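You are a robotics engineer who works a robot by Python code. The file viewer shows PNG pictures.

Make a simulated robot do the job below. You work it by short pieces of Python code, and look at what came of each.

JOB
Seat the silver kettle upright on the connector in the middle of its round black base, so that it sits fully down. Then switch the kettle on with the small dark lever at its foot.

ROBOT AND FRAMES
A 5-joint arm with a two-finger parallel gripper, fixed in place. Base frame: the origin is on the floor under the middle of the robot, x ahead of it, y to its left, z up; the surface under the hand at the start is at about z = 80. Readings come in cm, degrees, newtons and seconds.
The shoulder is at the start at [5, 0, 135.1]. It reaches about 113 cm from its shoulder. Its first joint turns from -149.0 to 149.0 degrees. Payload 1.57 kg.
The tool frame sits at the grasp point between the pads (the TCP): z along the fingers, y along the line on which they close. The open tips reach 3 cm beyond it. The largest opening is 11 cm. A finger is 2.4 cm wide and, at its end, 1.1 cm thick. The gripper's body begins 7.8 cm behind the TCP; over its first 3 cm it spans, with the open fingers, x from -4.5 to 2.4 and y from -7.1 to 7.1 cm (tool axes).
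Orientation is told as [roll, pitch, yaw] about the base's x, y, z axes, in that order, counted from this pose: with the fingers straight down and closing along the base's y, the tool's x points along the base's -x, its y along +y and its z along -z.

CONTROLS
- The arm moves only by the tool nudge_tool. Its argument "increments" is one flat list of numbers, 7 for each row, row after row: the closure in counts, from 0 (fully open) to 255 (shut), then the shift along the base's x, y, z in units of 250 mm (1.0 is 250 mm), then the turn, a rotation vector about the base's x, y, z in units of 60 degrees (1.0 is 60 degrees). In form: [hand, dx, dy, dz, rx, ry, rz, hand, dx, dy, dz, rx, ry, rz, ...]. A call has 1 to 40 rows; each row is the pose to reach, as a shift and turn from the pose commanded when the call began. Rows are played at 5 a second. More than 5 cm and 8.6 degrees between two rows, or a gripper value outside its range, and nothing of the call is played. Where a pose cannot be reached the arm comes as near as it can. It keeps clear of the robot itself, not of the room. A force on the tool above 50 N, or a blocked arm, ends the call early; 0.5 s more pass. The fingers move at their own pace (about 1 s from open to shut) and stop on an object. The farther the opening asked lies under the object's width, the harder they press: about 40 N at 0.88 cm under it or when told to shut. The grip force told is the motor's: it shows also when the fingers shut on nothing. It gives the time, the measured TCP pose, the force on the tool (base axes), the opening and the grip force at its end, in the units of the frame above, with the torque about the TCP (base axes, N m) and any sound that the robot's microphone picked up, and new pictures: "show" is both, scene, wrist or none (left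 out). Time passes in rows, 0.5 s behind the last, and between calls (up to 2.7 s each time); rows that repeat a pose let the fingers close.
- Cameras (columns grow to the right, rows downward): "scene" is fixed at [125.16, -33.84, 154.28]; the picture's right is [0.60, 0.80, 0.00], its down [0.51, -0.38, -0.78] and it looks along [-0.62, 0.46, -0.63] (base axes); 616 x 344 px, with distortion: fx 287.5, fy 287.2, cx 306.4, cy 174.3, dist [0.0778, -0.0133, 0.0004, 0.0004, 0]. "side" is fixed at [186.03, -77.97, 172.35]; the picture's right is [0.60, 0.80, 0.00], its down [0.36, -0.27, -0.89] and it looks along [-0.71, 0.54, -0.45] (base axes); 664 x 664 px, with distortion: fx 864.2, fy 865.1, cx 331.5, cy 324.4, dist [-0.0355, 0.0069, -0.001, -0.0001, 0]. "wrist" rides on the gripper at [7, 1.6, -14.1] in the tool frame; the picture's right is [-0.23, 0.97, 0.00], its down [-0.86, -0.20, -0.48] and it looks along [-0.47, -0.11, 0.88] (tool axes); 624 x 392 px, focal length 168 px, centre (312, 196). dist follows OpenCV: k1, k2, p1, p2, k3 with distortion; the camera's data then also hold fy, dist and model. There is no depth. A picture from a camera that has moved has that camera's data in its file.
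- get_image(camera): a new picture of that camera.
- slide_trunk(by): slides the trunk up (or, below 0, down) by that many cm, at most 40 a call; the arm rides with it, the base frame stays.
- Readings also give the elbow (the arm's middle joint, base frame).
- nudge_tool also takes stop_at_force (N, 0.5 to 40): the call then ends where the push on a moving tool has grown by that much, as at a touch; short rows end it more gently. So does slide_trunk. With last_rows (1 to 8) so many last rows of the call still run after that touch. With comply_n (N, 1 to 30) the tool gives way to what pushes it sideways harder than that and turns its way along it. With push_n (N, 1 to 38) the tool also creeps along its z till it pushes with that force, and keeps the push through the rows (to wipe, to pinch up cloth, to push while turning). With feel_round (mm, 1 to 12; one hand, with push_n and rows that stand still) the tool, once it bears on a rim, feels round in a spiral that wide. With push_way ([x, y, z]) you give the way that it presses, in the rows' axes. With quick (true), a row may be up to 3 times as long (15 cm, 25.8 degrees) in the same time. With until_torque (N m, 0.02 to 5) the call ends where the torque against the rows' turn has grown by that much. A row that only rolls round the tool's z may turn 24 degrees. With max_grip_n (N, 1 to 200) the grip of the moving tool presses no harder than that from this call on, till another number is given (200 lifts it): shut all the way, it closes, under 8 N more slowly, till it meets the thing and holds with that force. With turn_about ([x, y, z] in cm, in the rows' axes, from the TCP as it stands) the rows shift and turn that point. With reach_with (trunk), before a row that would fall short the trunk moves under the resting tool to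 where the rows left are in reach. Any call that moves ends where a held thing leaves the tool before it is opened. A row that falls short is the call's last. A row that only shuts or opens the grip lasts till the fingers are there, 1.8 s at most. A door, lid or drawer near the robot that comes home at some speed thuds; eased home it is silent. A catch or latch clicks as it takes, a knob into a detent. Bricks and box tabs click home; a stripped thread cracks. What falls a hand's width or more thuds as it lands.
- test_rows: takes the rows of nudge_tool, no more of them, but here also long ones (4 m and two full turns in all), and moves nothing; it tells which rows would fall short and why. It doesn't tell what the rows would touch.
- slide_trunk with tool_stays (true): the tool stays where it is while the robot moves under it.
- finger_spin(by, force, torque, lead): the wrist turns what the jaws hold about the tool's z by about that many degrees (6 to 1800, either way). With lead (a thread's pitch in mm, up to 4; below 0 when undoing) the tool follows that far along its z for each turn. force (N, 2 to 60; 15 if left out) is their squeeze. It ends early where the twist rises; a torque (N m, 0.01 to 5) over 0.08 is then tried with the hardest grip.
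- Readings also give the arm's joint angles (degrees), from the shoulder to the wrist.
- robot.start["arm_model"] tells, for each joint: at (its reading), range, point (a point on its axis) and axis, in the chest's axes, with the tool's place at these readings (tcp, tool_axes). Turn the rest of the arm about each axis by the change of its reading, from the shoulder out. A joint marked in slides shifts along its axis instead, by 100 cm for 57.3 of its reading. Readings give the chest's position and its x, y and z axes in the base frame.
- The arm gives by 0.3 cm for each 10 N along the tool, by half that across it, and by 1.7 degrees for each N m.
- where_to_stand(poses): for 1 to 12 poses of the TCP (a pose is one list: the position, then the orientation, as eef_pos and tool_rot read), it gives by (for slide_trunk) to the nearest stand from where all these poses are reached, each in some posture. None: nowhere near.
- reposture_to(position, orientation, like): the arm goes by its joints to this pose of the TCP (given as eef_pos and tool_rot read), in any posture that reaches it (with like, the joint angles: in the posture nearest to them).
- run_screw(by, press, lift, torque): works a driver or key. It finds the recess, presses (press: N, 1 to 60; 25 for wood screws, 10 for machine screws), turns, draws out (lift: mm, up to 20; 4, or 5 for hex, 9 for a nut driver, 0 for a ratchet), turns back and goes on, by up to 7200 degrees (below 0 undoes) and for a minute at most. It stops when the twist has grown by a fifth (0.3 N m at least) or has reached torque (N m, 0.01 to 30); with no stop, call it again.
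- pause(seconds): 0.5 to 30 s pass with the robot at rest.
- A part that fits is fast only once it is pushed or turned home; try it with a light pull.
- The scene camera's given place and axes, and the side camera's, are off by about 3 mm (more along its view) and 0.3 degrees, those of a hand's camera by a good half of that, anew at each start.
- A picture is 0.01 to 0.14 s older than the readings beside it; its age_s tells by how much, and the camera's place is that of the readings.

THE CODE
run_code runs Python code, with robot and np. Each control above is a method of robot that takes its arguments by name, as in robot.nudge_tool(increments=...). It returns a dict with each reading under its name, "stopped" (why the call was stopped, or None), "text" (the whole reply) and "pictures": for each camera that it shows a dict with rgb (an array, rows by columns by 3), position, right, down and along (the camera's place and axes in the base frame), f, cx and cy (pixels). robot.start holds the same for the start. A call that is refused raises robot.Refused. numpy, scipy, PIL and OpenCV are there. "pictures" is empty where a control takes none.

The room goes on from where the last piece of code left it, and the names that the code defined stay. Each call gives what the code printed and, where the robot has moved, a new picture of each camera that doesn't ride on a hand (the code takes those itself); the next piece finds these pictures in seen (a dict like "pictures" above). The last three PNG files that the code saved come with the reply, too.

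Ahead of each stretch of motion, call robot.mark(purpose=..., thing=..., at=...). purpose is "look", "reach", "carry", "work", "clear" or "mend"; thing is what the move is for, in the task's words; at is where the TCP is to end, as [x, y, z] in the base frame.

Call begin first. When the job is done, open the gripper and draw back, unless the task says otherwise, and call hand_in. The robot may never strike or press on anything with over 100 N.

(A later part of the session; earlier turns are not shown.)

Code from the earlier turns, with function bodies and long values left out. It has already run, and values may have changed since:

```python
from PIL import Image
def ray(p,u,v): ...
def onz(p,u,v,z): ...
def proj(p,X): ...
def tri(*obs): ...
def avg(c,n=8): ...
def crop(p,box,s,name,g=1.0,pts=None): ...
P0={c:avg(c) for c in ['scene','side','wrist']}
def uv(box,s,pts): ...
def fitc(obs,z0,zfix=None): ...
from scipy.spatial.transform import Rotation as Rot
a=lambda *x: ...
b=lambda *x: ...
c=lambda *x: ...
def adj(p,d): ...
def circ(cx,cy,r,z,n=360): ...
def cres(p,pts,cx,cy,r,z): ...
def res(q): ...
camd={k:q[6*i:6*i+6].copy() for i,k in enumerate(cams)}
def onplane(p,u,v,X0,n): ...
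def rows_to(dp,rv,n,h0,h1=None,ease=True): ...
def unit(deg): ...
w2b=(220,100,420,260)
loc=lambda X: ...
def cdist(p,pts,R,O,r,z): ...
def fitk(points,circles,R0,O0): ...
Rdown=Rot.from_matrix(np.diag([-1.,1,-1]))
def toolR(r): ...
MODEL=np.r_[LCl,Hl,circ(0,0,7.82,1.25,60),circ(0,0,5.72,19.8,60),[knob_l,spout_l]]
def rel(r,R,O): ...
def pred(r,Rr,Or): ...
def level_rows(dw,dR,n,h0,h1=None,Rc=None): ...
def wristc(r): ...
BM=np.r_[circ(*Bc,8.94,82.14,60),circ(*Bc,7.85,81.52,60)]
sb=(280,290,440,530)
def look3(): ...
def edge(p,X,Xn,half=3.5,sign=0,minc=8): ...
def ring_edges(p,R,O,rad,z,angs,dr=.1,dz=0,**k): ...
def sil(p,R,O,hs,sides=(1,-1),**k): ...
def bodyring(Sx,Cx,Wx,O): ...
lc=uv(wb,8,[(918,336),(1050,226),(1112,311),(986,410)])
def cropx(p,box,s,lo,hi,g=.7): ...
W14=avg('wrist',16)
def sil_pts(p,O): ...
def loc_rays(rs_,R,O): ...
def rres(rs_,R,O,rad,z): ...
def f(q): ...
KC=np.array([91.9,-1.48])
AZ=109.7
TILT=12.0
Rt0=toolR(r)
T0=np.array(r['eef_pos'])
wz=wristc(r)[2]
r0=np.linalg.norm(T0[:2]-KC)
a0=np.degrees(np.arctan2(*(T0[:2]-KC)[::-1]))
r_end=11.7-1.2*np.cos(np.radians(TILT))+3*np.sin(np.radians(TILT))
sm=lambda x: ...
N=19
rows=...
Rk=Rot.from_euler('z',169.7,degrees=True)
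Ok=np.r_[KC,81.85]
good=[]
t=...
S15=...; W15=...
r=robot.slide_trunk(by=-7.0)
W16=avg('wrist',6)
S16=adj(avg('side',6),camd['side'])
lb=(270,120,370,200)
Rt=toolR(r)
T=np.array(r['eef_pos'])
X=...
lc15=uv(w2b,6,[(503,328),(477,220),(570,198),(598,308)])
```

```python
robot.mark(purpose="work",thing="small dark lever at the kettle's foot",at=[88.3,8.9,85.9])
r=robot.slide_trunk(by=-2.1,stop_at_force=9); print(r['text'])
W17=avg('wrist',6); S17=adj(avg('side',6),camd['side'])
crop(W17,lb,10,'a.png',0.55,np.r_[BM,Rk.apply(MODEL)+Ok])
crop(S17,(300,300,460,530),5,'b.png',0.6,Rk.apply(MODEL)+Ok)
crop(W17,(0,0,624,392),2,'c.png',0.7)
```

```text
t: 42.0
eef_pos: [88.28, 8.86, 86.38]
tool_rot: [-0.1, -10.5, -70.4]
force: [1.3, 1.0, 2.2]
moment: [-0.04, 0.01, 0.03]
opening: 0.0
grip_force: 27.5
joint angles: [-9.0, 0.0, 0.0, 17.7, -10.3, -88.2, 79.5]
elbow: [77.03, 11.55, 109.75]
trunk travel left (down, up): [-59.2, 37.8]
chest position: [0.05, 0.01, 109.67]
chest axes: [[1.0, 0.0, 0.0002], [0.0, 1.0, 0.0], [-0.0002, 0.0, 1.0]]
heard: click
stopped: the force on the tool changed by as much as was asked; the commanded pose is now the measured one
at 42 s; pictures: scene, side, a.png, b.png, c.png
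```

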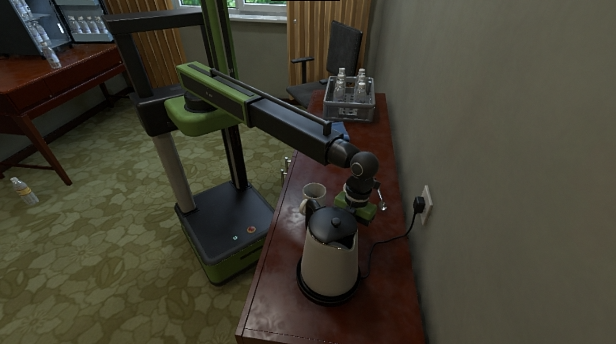

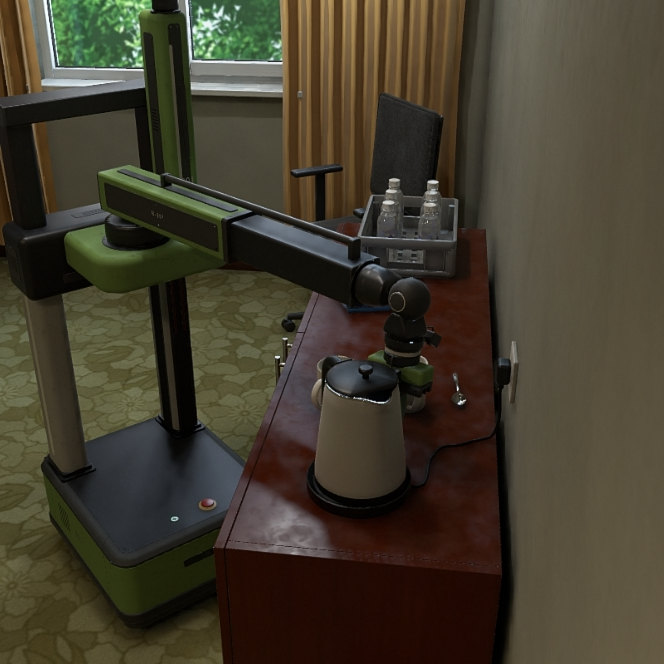

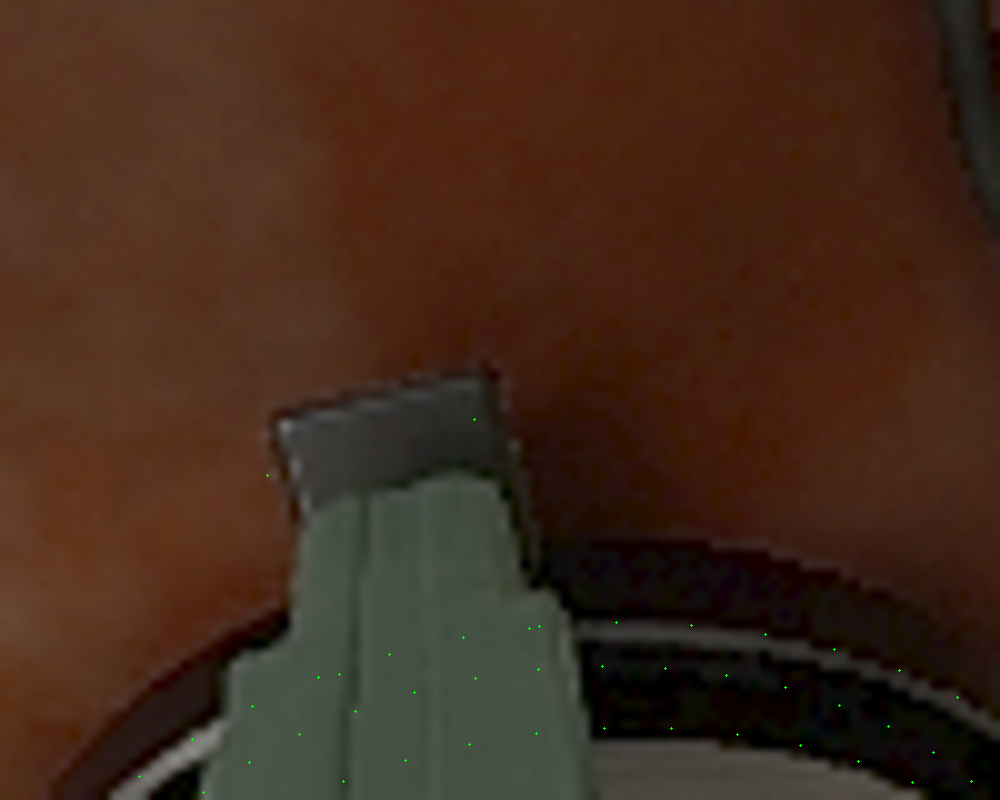

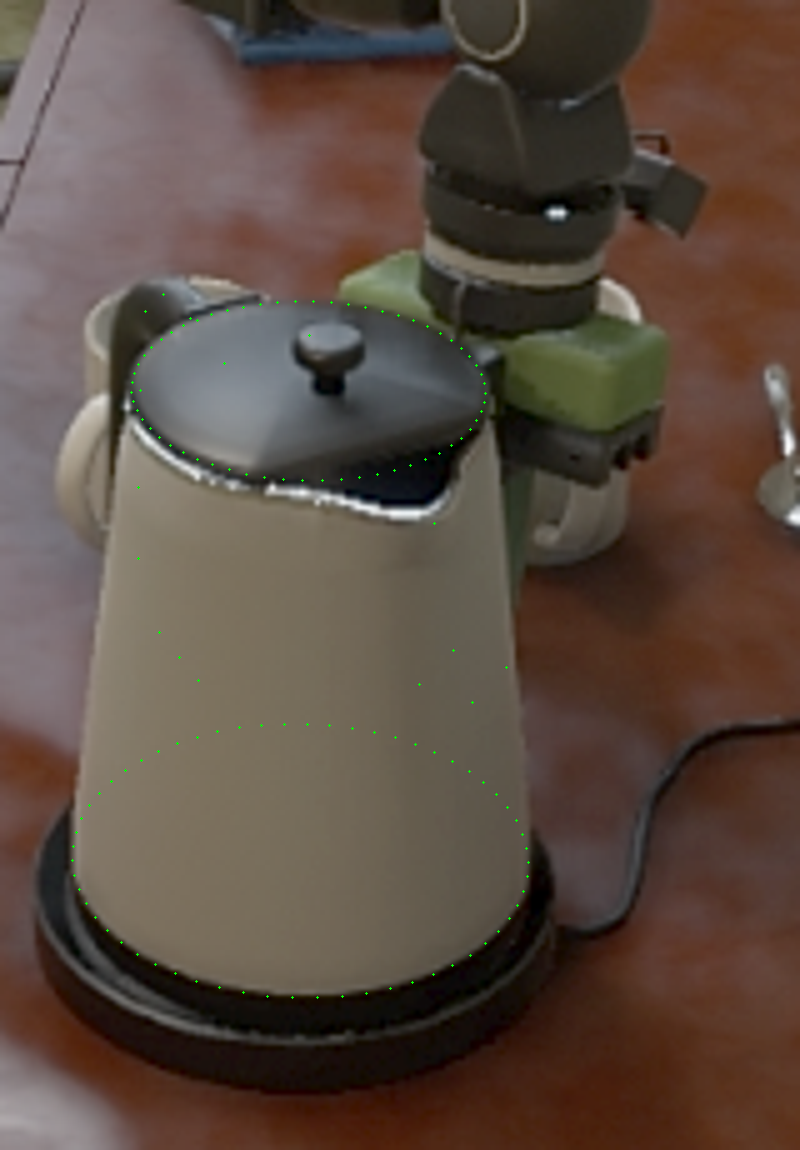

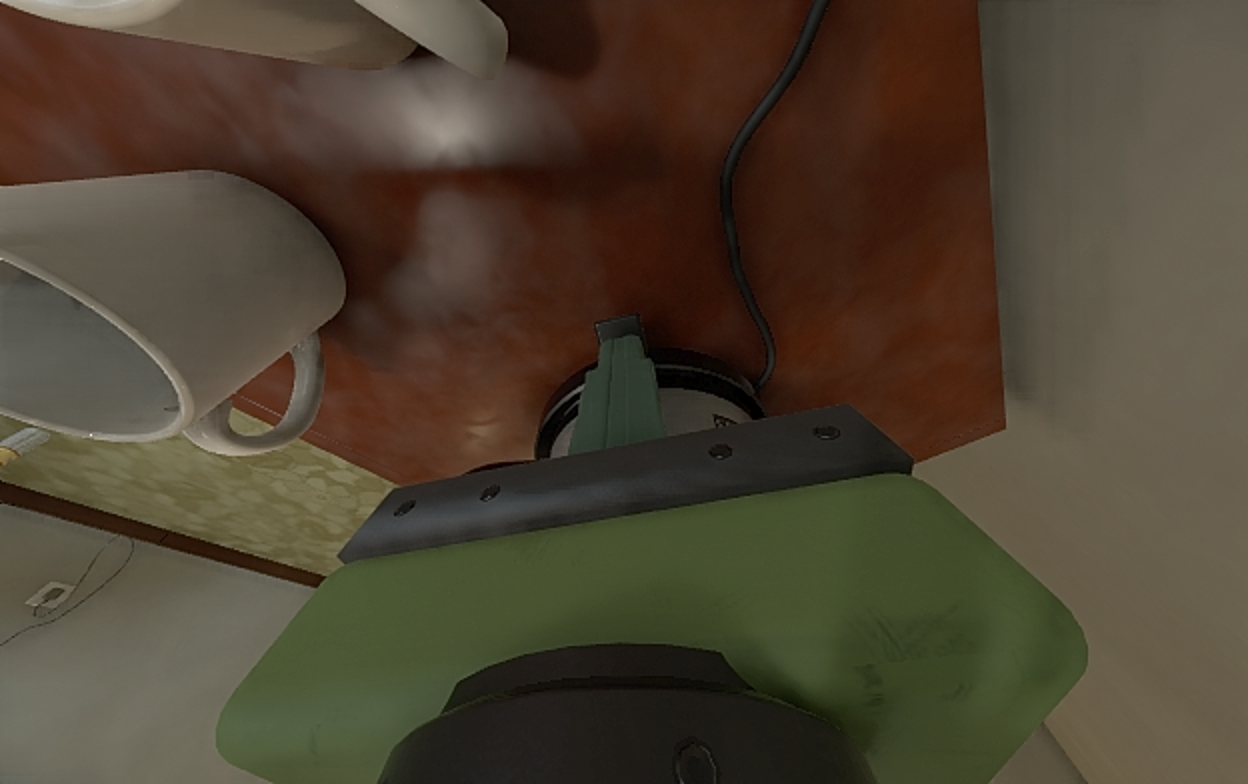

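```python
robot.mark(purpose="clear",thing="small dark lever at the kettle's foot",at=[82,12,110])
r=robot.slide_trunk(by=8.7); print(r['text'])
W18=avg('wrist',8); S18=adj(avg('side',8),camd['side']); C18=adj(avg('scene',8),camd['scene'])
bx=(255,120,385,225)
Image.fromarray(np.hstack([cropx(W15,bx,6,0,160),cropx(W18,bx,6,0,160)])).save('a.png')
crop(W18,w2b,6,'b.png',0.6,np.r_[BM,Rk.apply(MODEL)+Ok])
Image.fromarray(np.hstack([cropx(S15,(295,340,440,530),5,0,200),cropx(S18,(295,340,440,530),5,0,200)])).save('c.png')
```

```text
t: 43.6
eef_pos: [88.28, 8.75, 95.14]
tool_rot: [-0.2, -10.3, -70.4]
force: [0.3, 0.1, 0.3]
moment: [0.03, 0.03, -0.01]
opening: 0.0
grip_force: 28.2
joint angles: [-8.9, 0.0, 0.0, 17.7, -10.1, -88.3, 79.5]
elbow: [76.99, 11.33, 118.58]
trunk travel left (down, up): [-67.9, 29.1]
chest position: [0.03, 0.02, 118.41]
chest axes: [[1.0, 0.0, 0.0], [0.0, 1.0, 0.0], [0.0, 0.0, 1.0]]
at 44 s; pictures: scene, side, a.png, b.png, c.png
```

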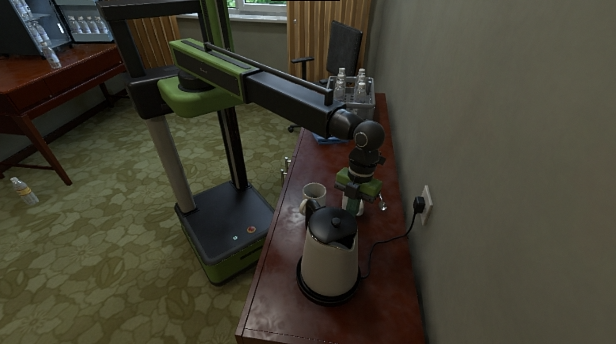

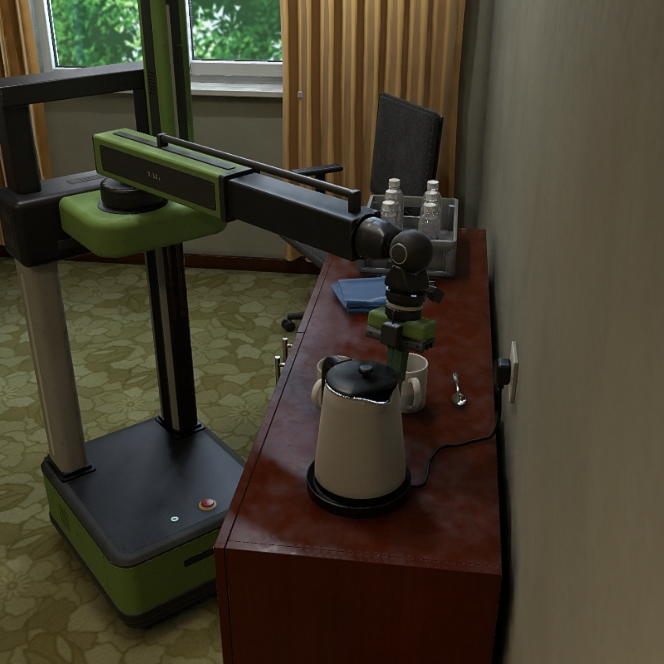

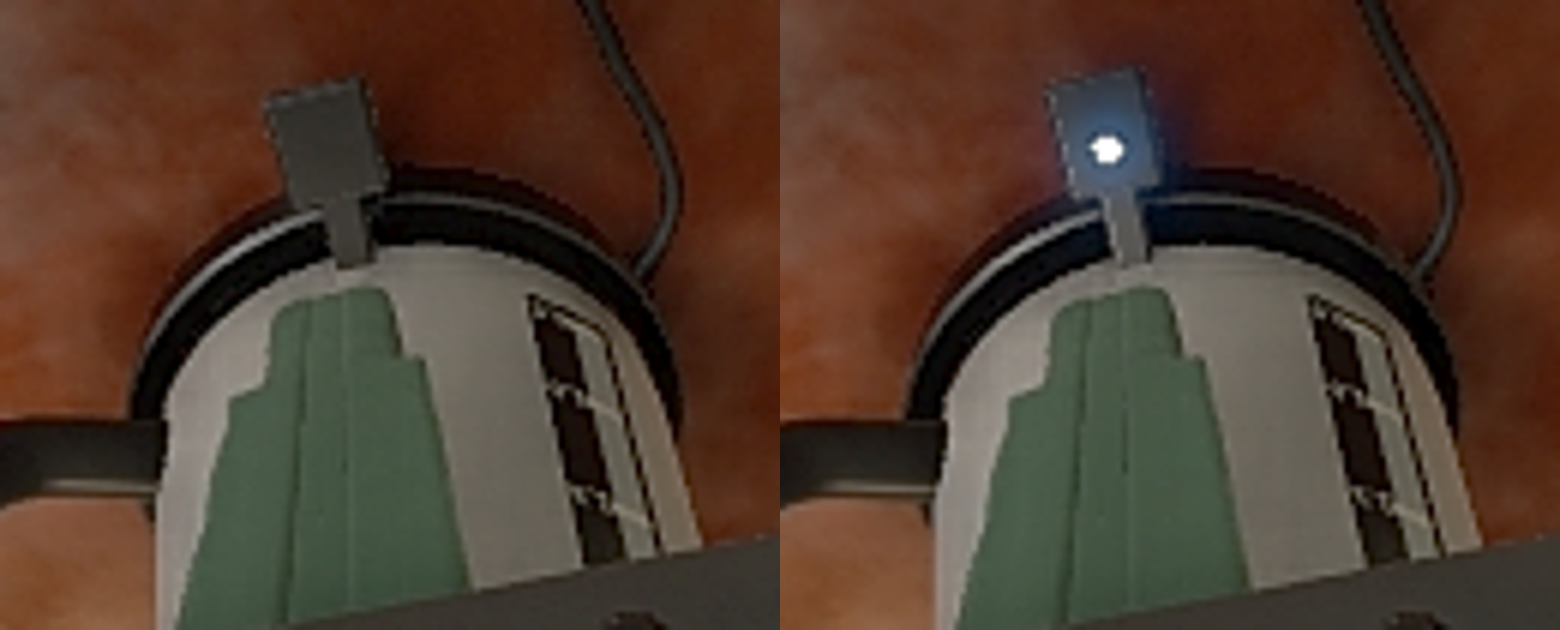

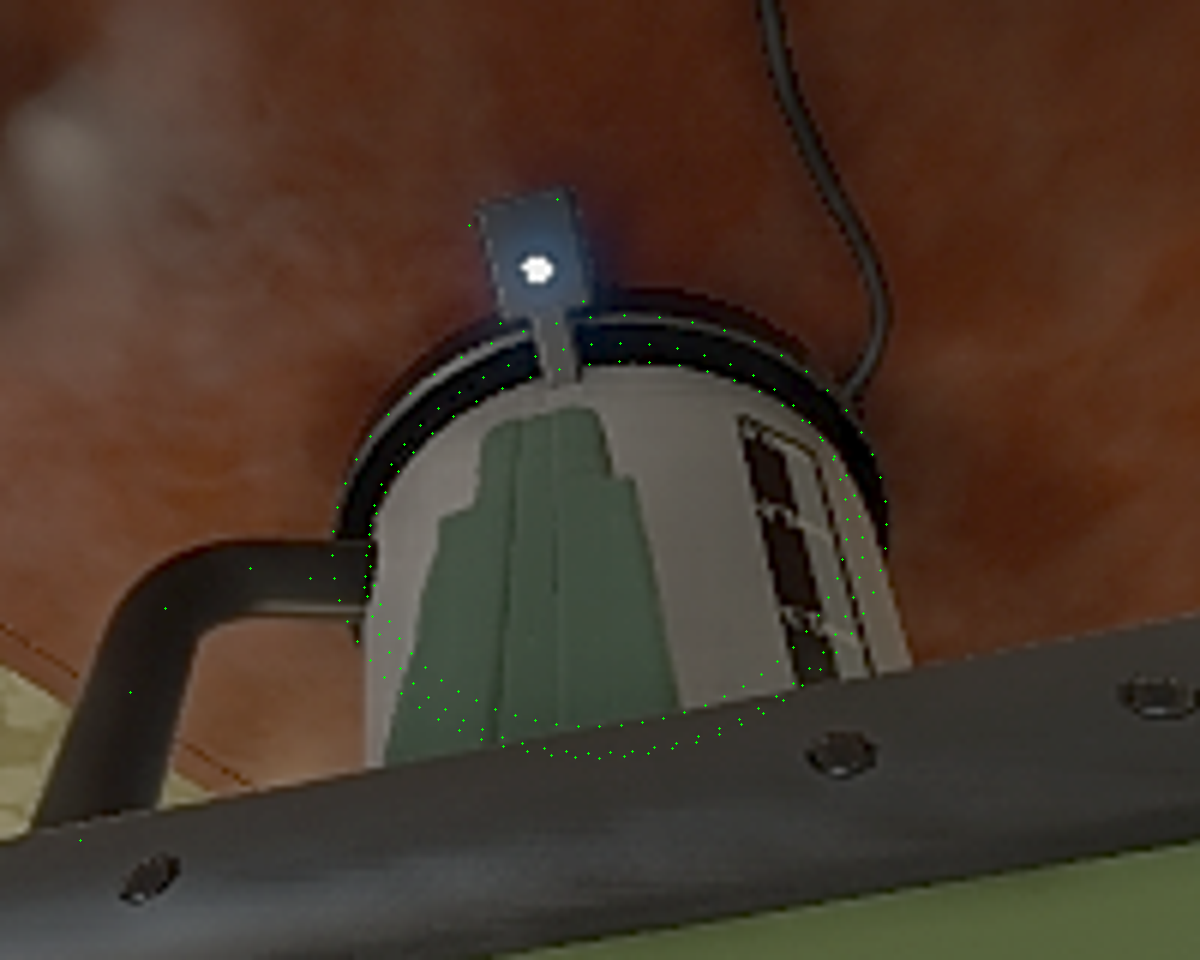

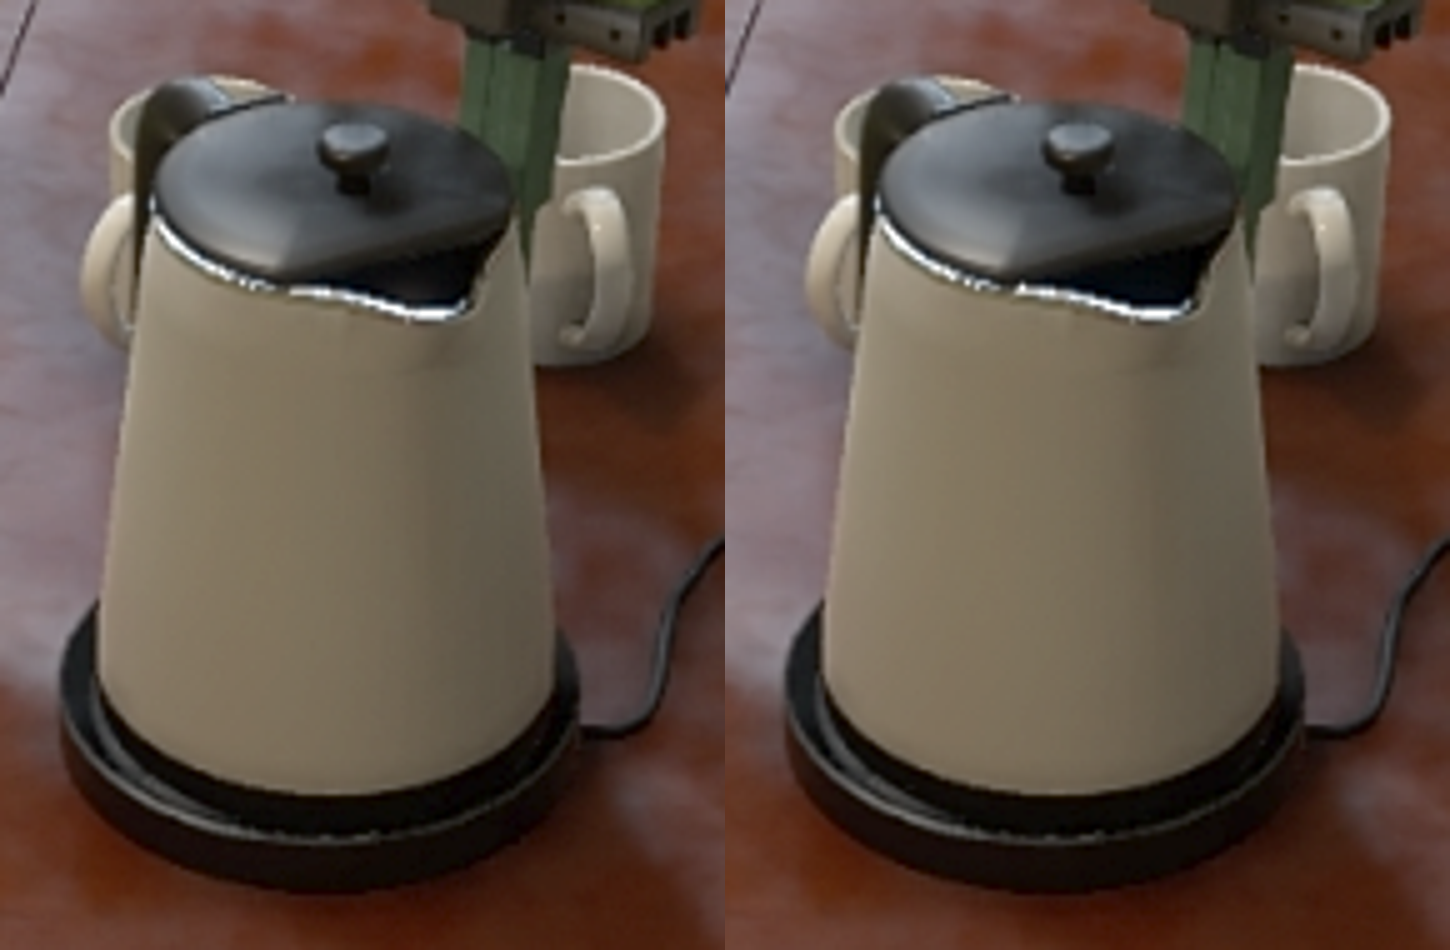

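```python
r=robot.slide_trunk(by=15.0); print(r['text'])
rows=rows_to([-6.3,3.3,0],[0,0,0],7,255,0)
t=robot.test_rows(increments=rows)['text']; print(t)
if 'every row' not in t:
    for dz in (-.3,.3,-.6,.6):
        A_=np.array(rows).reshape(-1,7); A_[:,3]+=dz/25
        if 'every row' in robot.test_rows(increments=[float(x) for x in A_.ravel()])['text']:
            rows=[float(x) for x in A_.ravel()]; print('dz',dz); break
r=robot.nudge_tool(increments=rows,show='none'); print(r['text'])
W19=avg('wrist',4); S19=avg('side',4)
crop(W19,(0,0,624,392),2,'a.png',0.7)
Image.fromarray(np.hstack([cropx(P0['side'],(290,170,530,540),3,0,220),cropx(S19,(290,170,530,540),3,0,220)])).save('b.png')
```

```text
t: 46.0
eef_pos: [88.22, 8.78, 109.93]
tool_rot: [-0.2, -10.3, -70.4]
force: [0.4, 0.1, -0.5]
moment: [0.0, 0.01, -0.01]
opening: 0.0
grip_force: 28.2
joint angles: [-8.9, 0.0, 0.0, 17.7, -10.2, -88.3, 79.5]
elbow: [77.11, 11.39, 133.34]
trunk travel left (down, up): [-82.9, 14.1]
chest position: [0.07, 0.07, 133.34]
chest axes: [[1.0, 0.0, 0.0001], [0.0, 1.0, 0.0], [-0.0001, 0.0, 1.0]]
every row is in reach
t: 47.7
eef_pos: [81.98, 12.06, 110.03]
tool_rot: [0.1, -10.5, -70.3]
force: [0.3, 0.2, 0.4]
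moment: [0.0, -0.03, 0.03]
opening: 10.98
grip_force: 0.0
joint angles: [-12.1, 0.0, 0.0, 14.5, -10.4, -88.5, 82.5]
elbow: [70.75, 14.11, 133.64]
joints allow a turn about the tool's z of: [90.0, -250.0]
trunk travel left (down, up): [-82.9, 14.1]
chest position: [0.08, 0.06, 133.43]
chest axes: [[1.0, 0.0, 0.0001], [0.0, 1.0, 0.0], [-0.0001, 0.0, 1.0]]
at 48 s; pictures: scene, side, a.png, b.png
```

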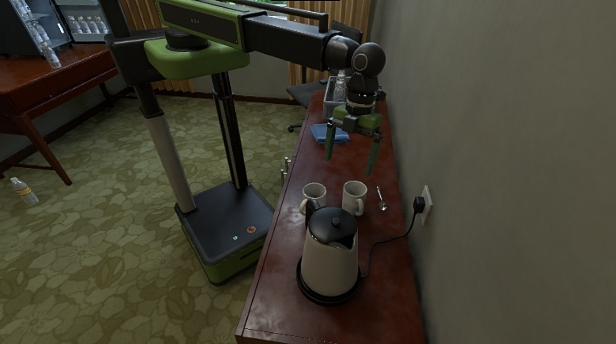

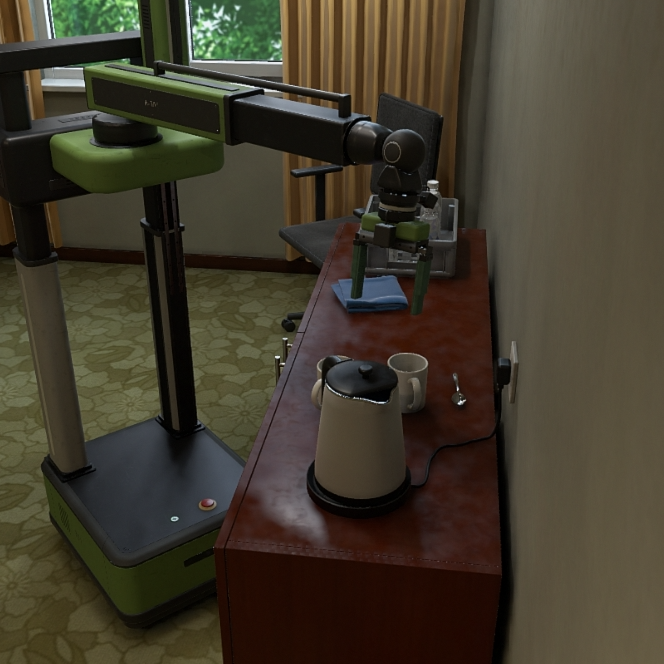

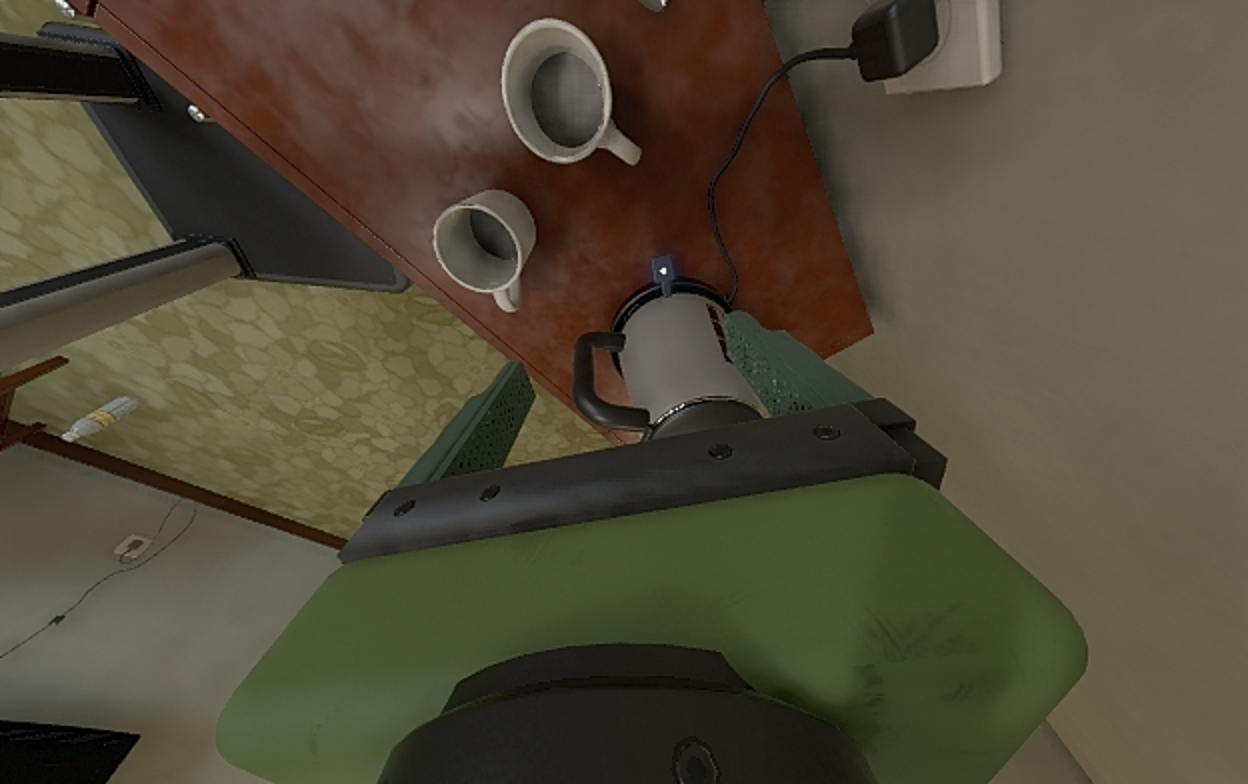

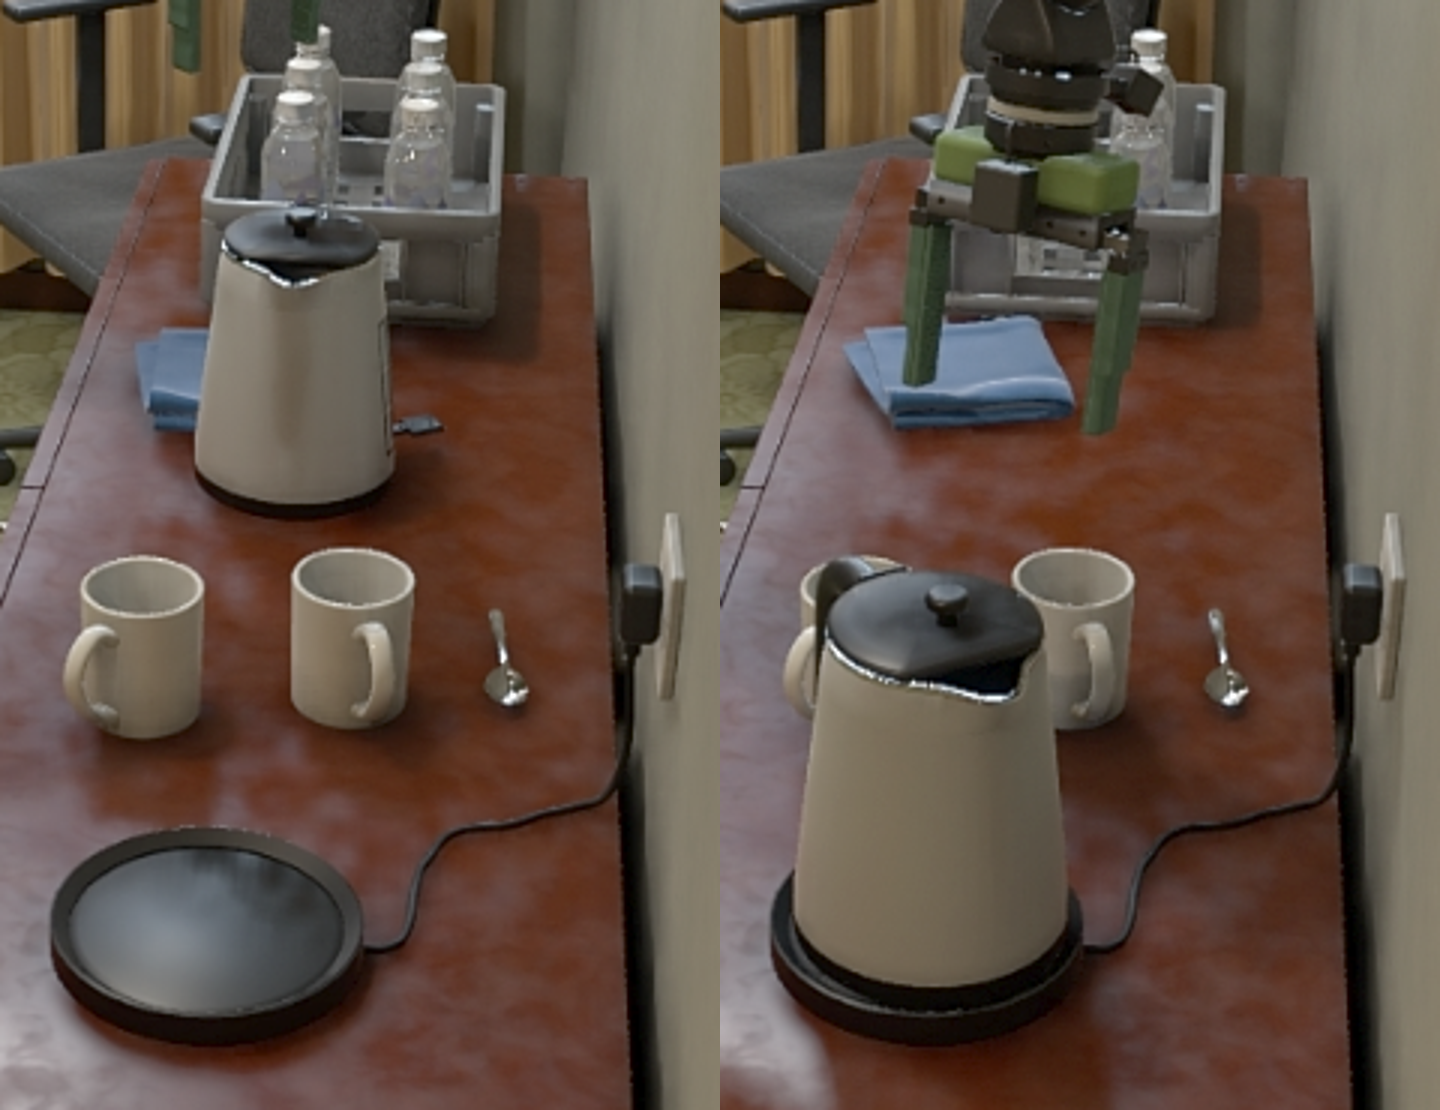

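Request:
hand_in()

```text
Handed in.
```

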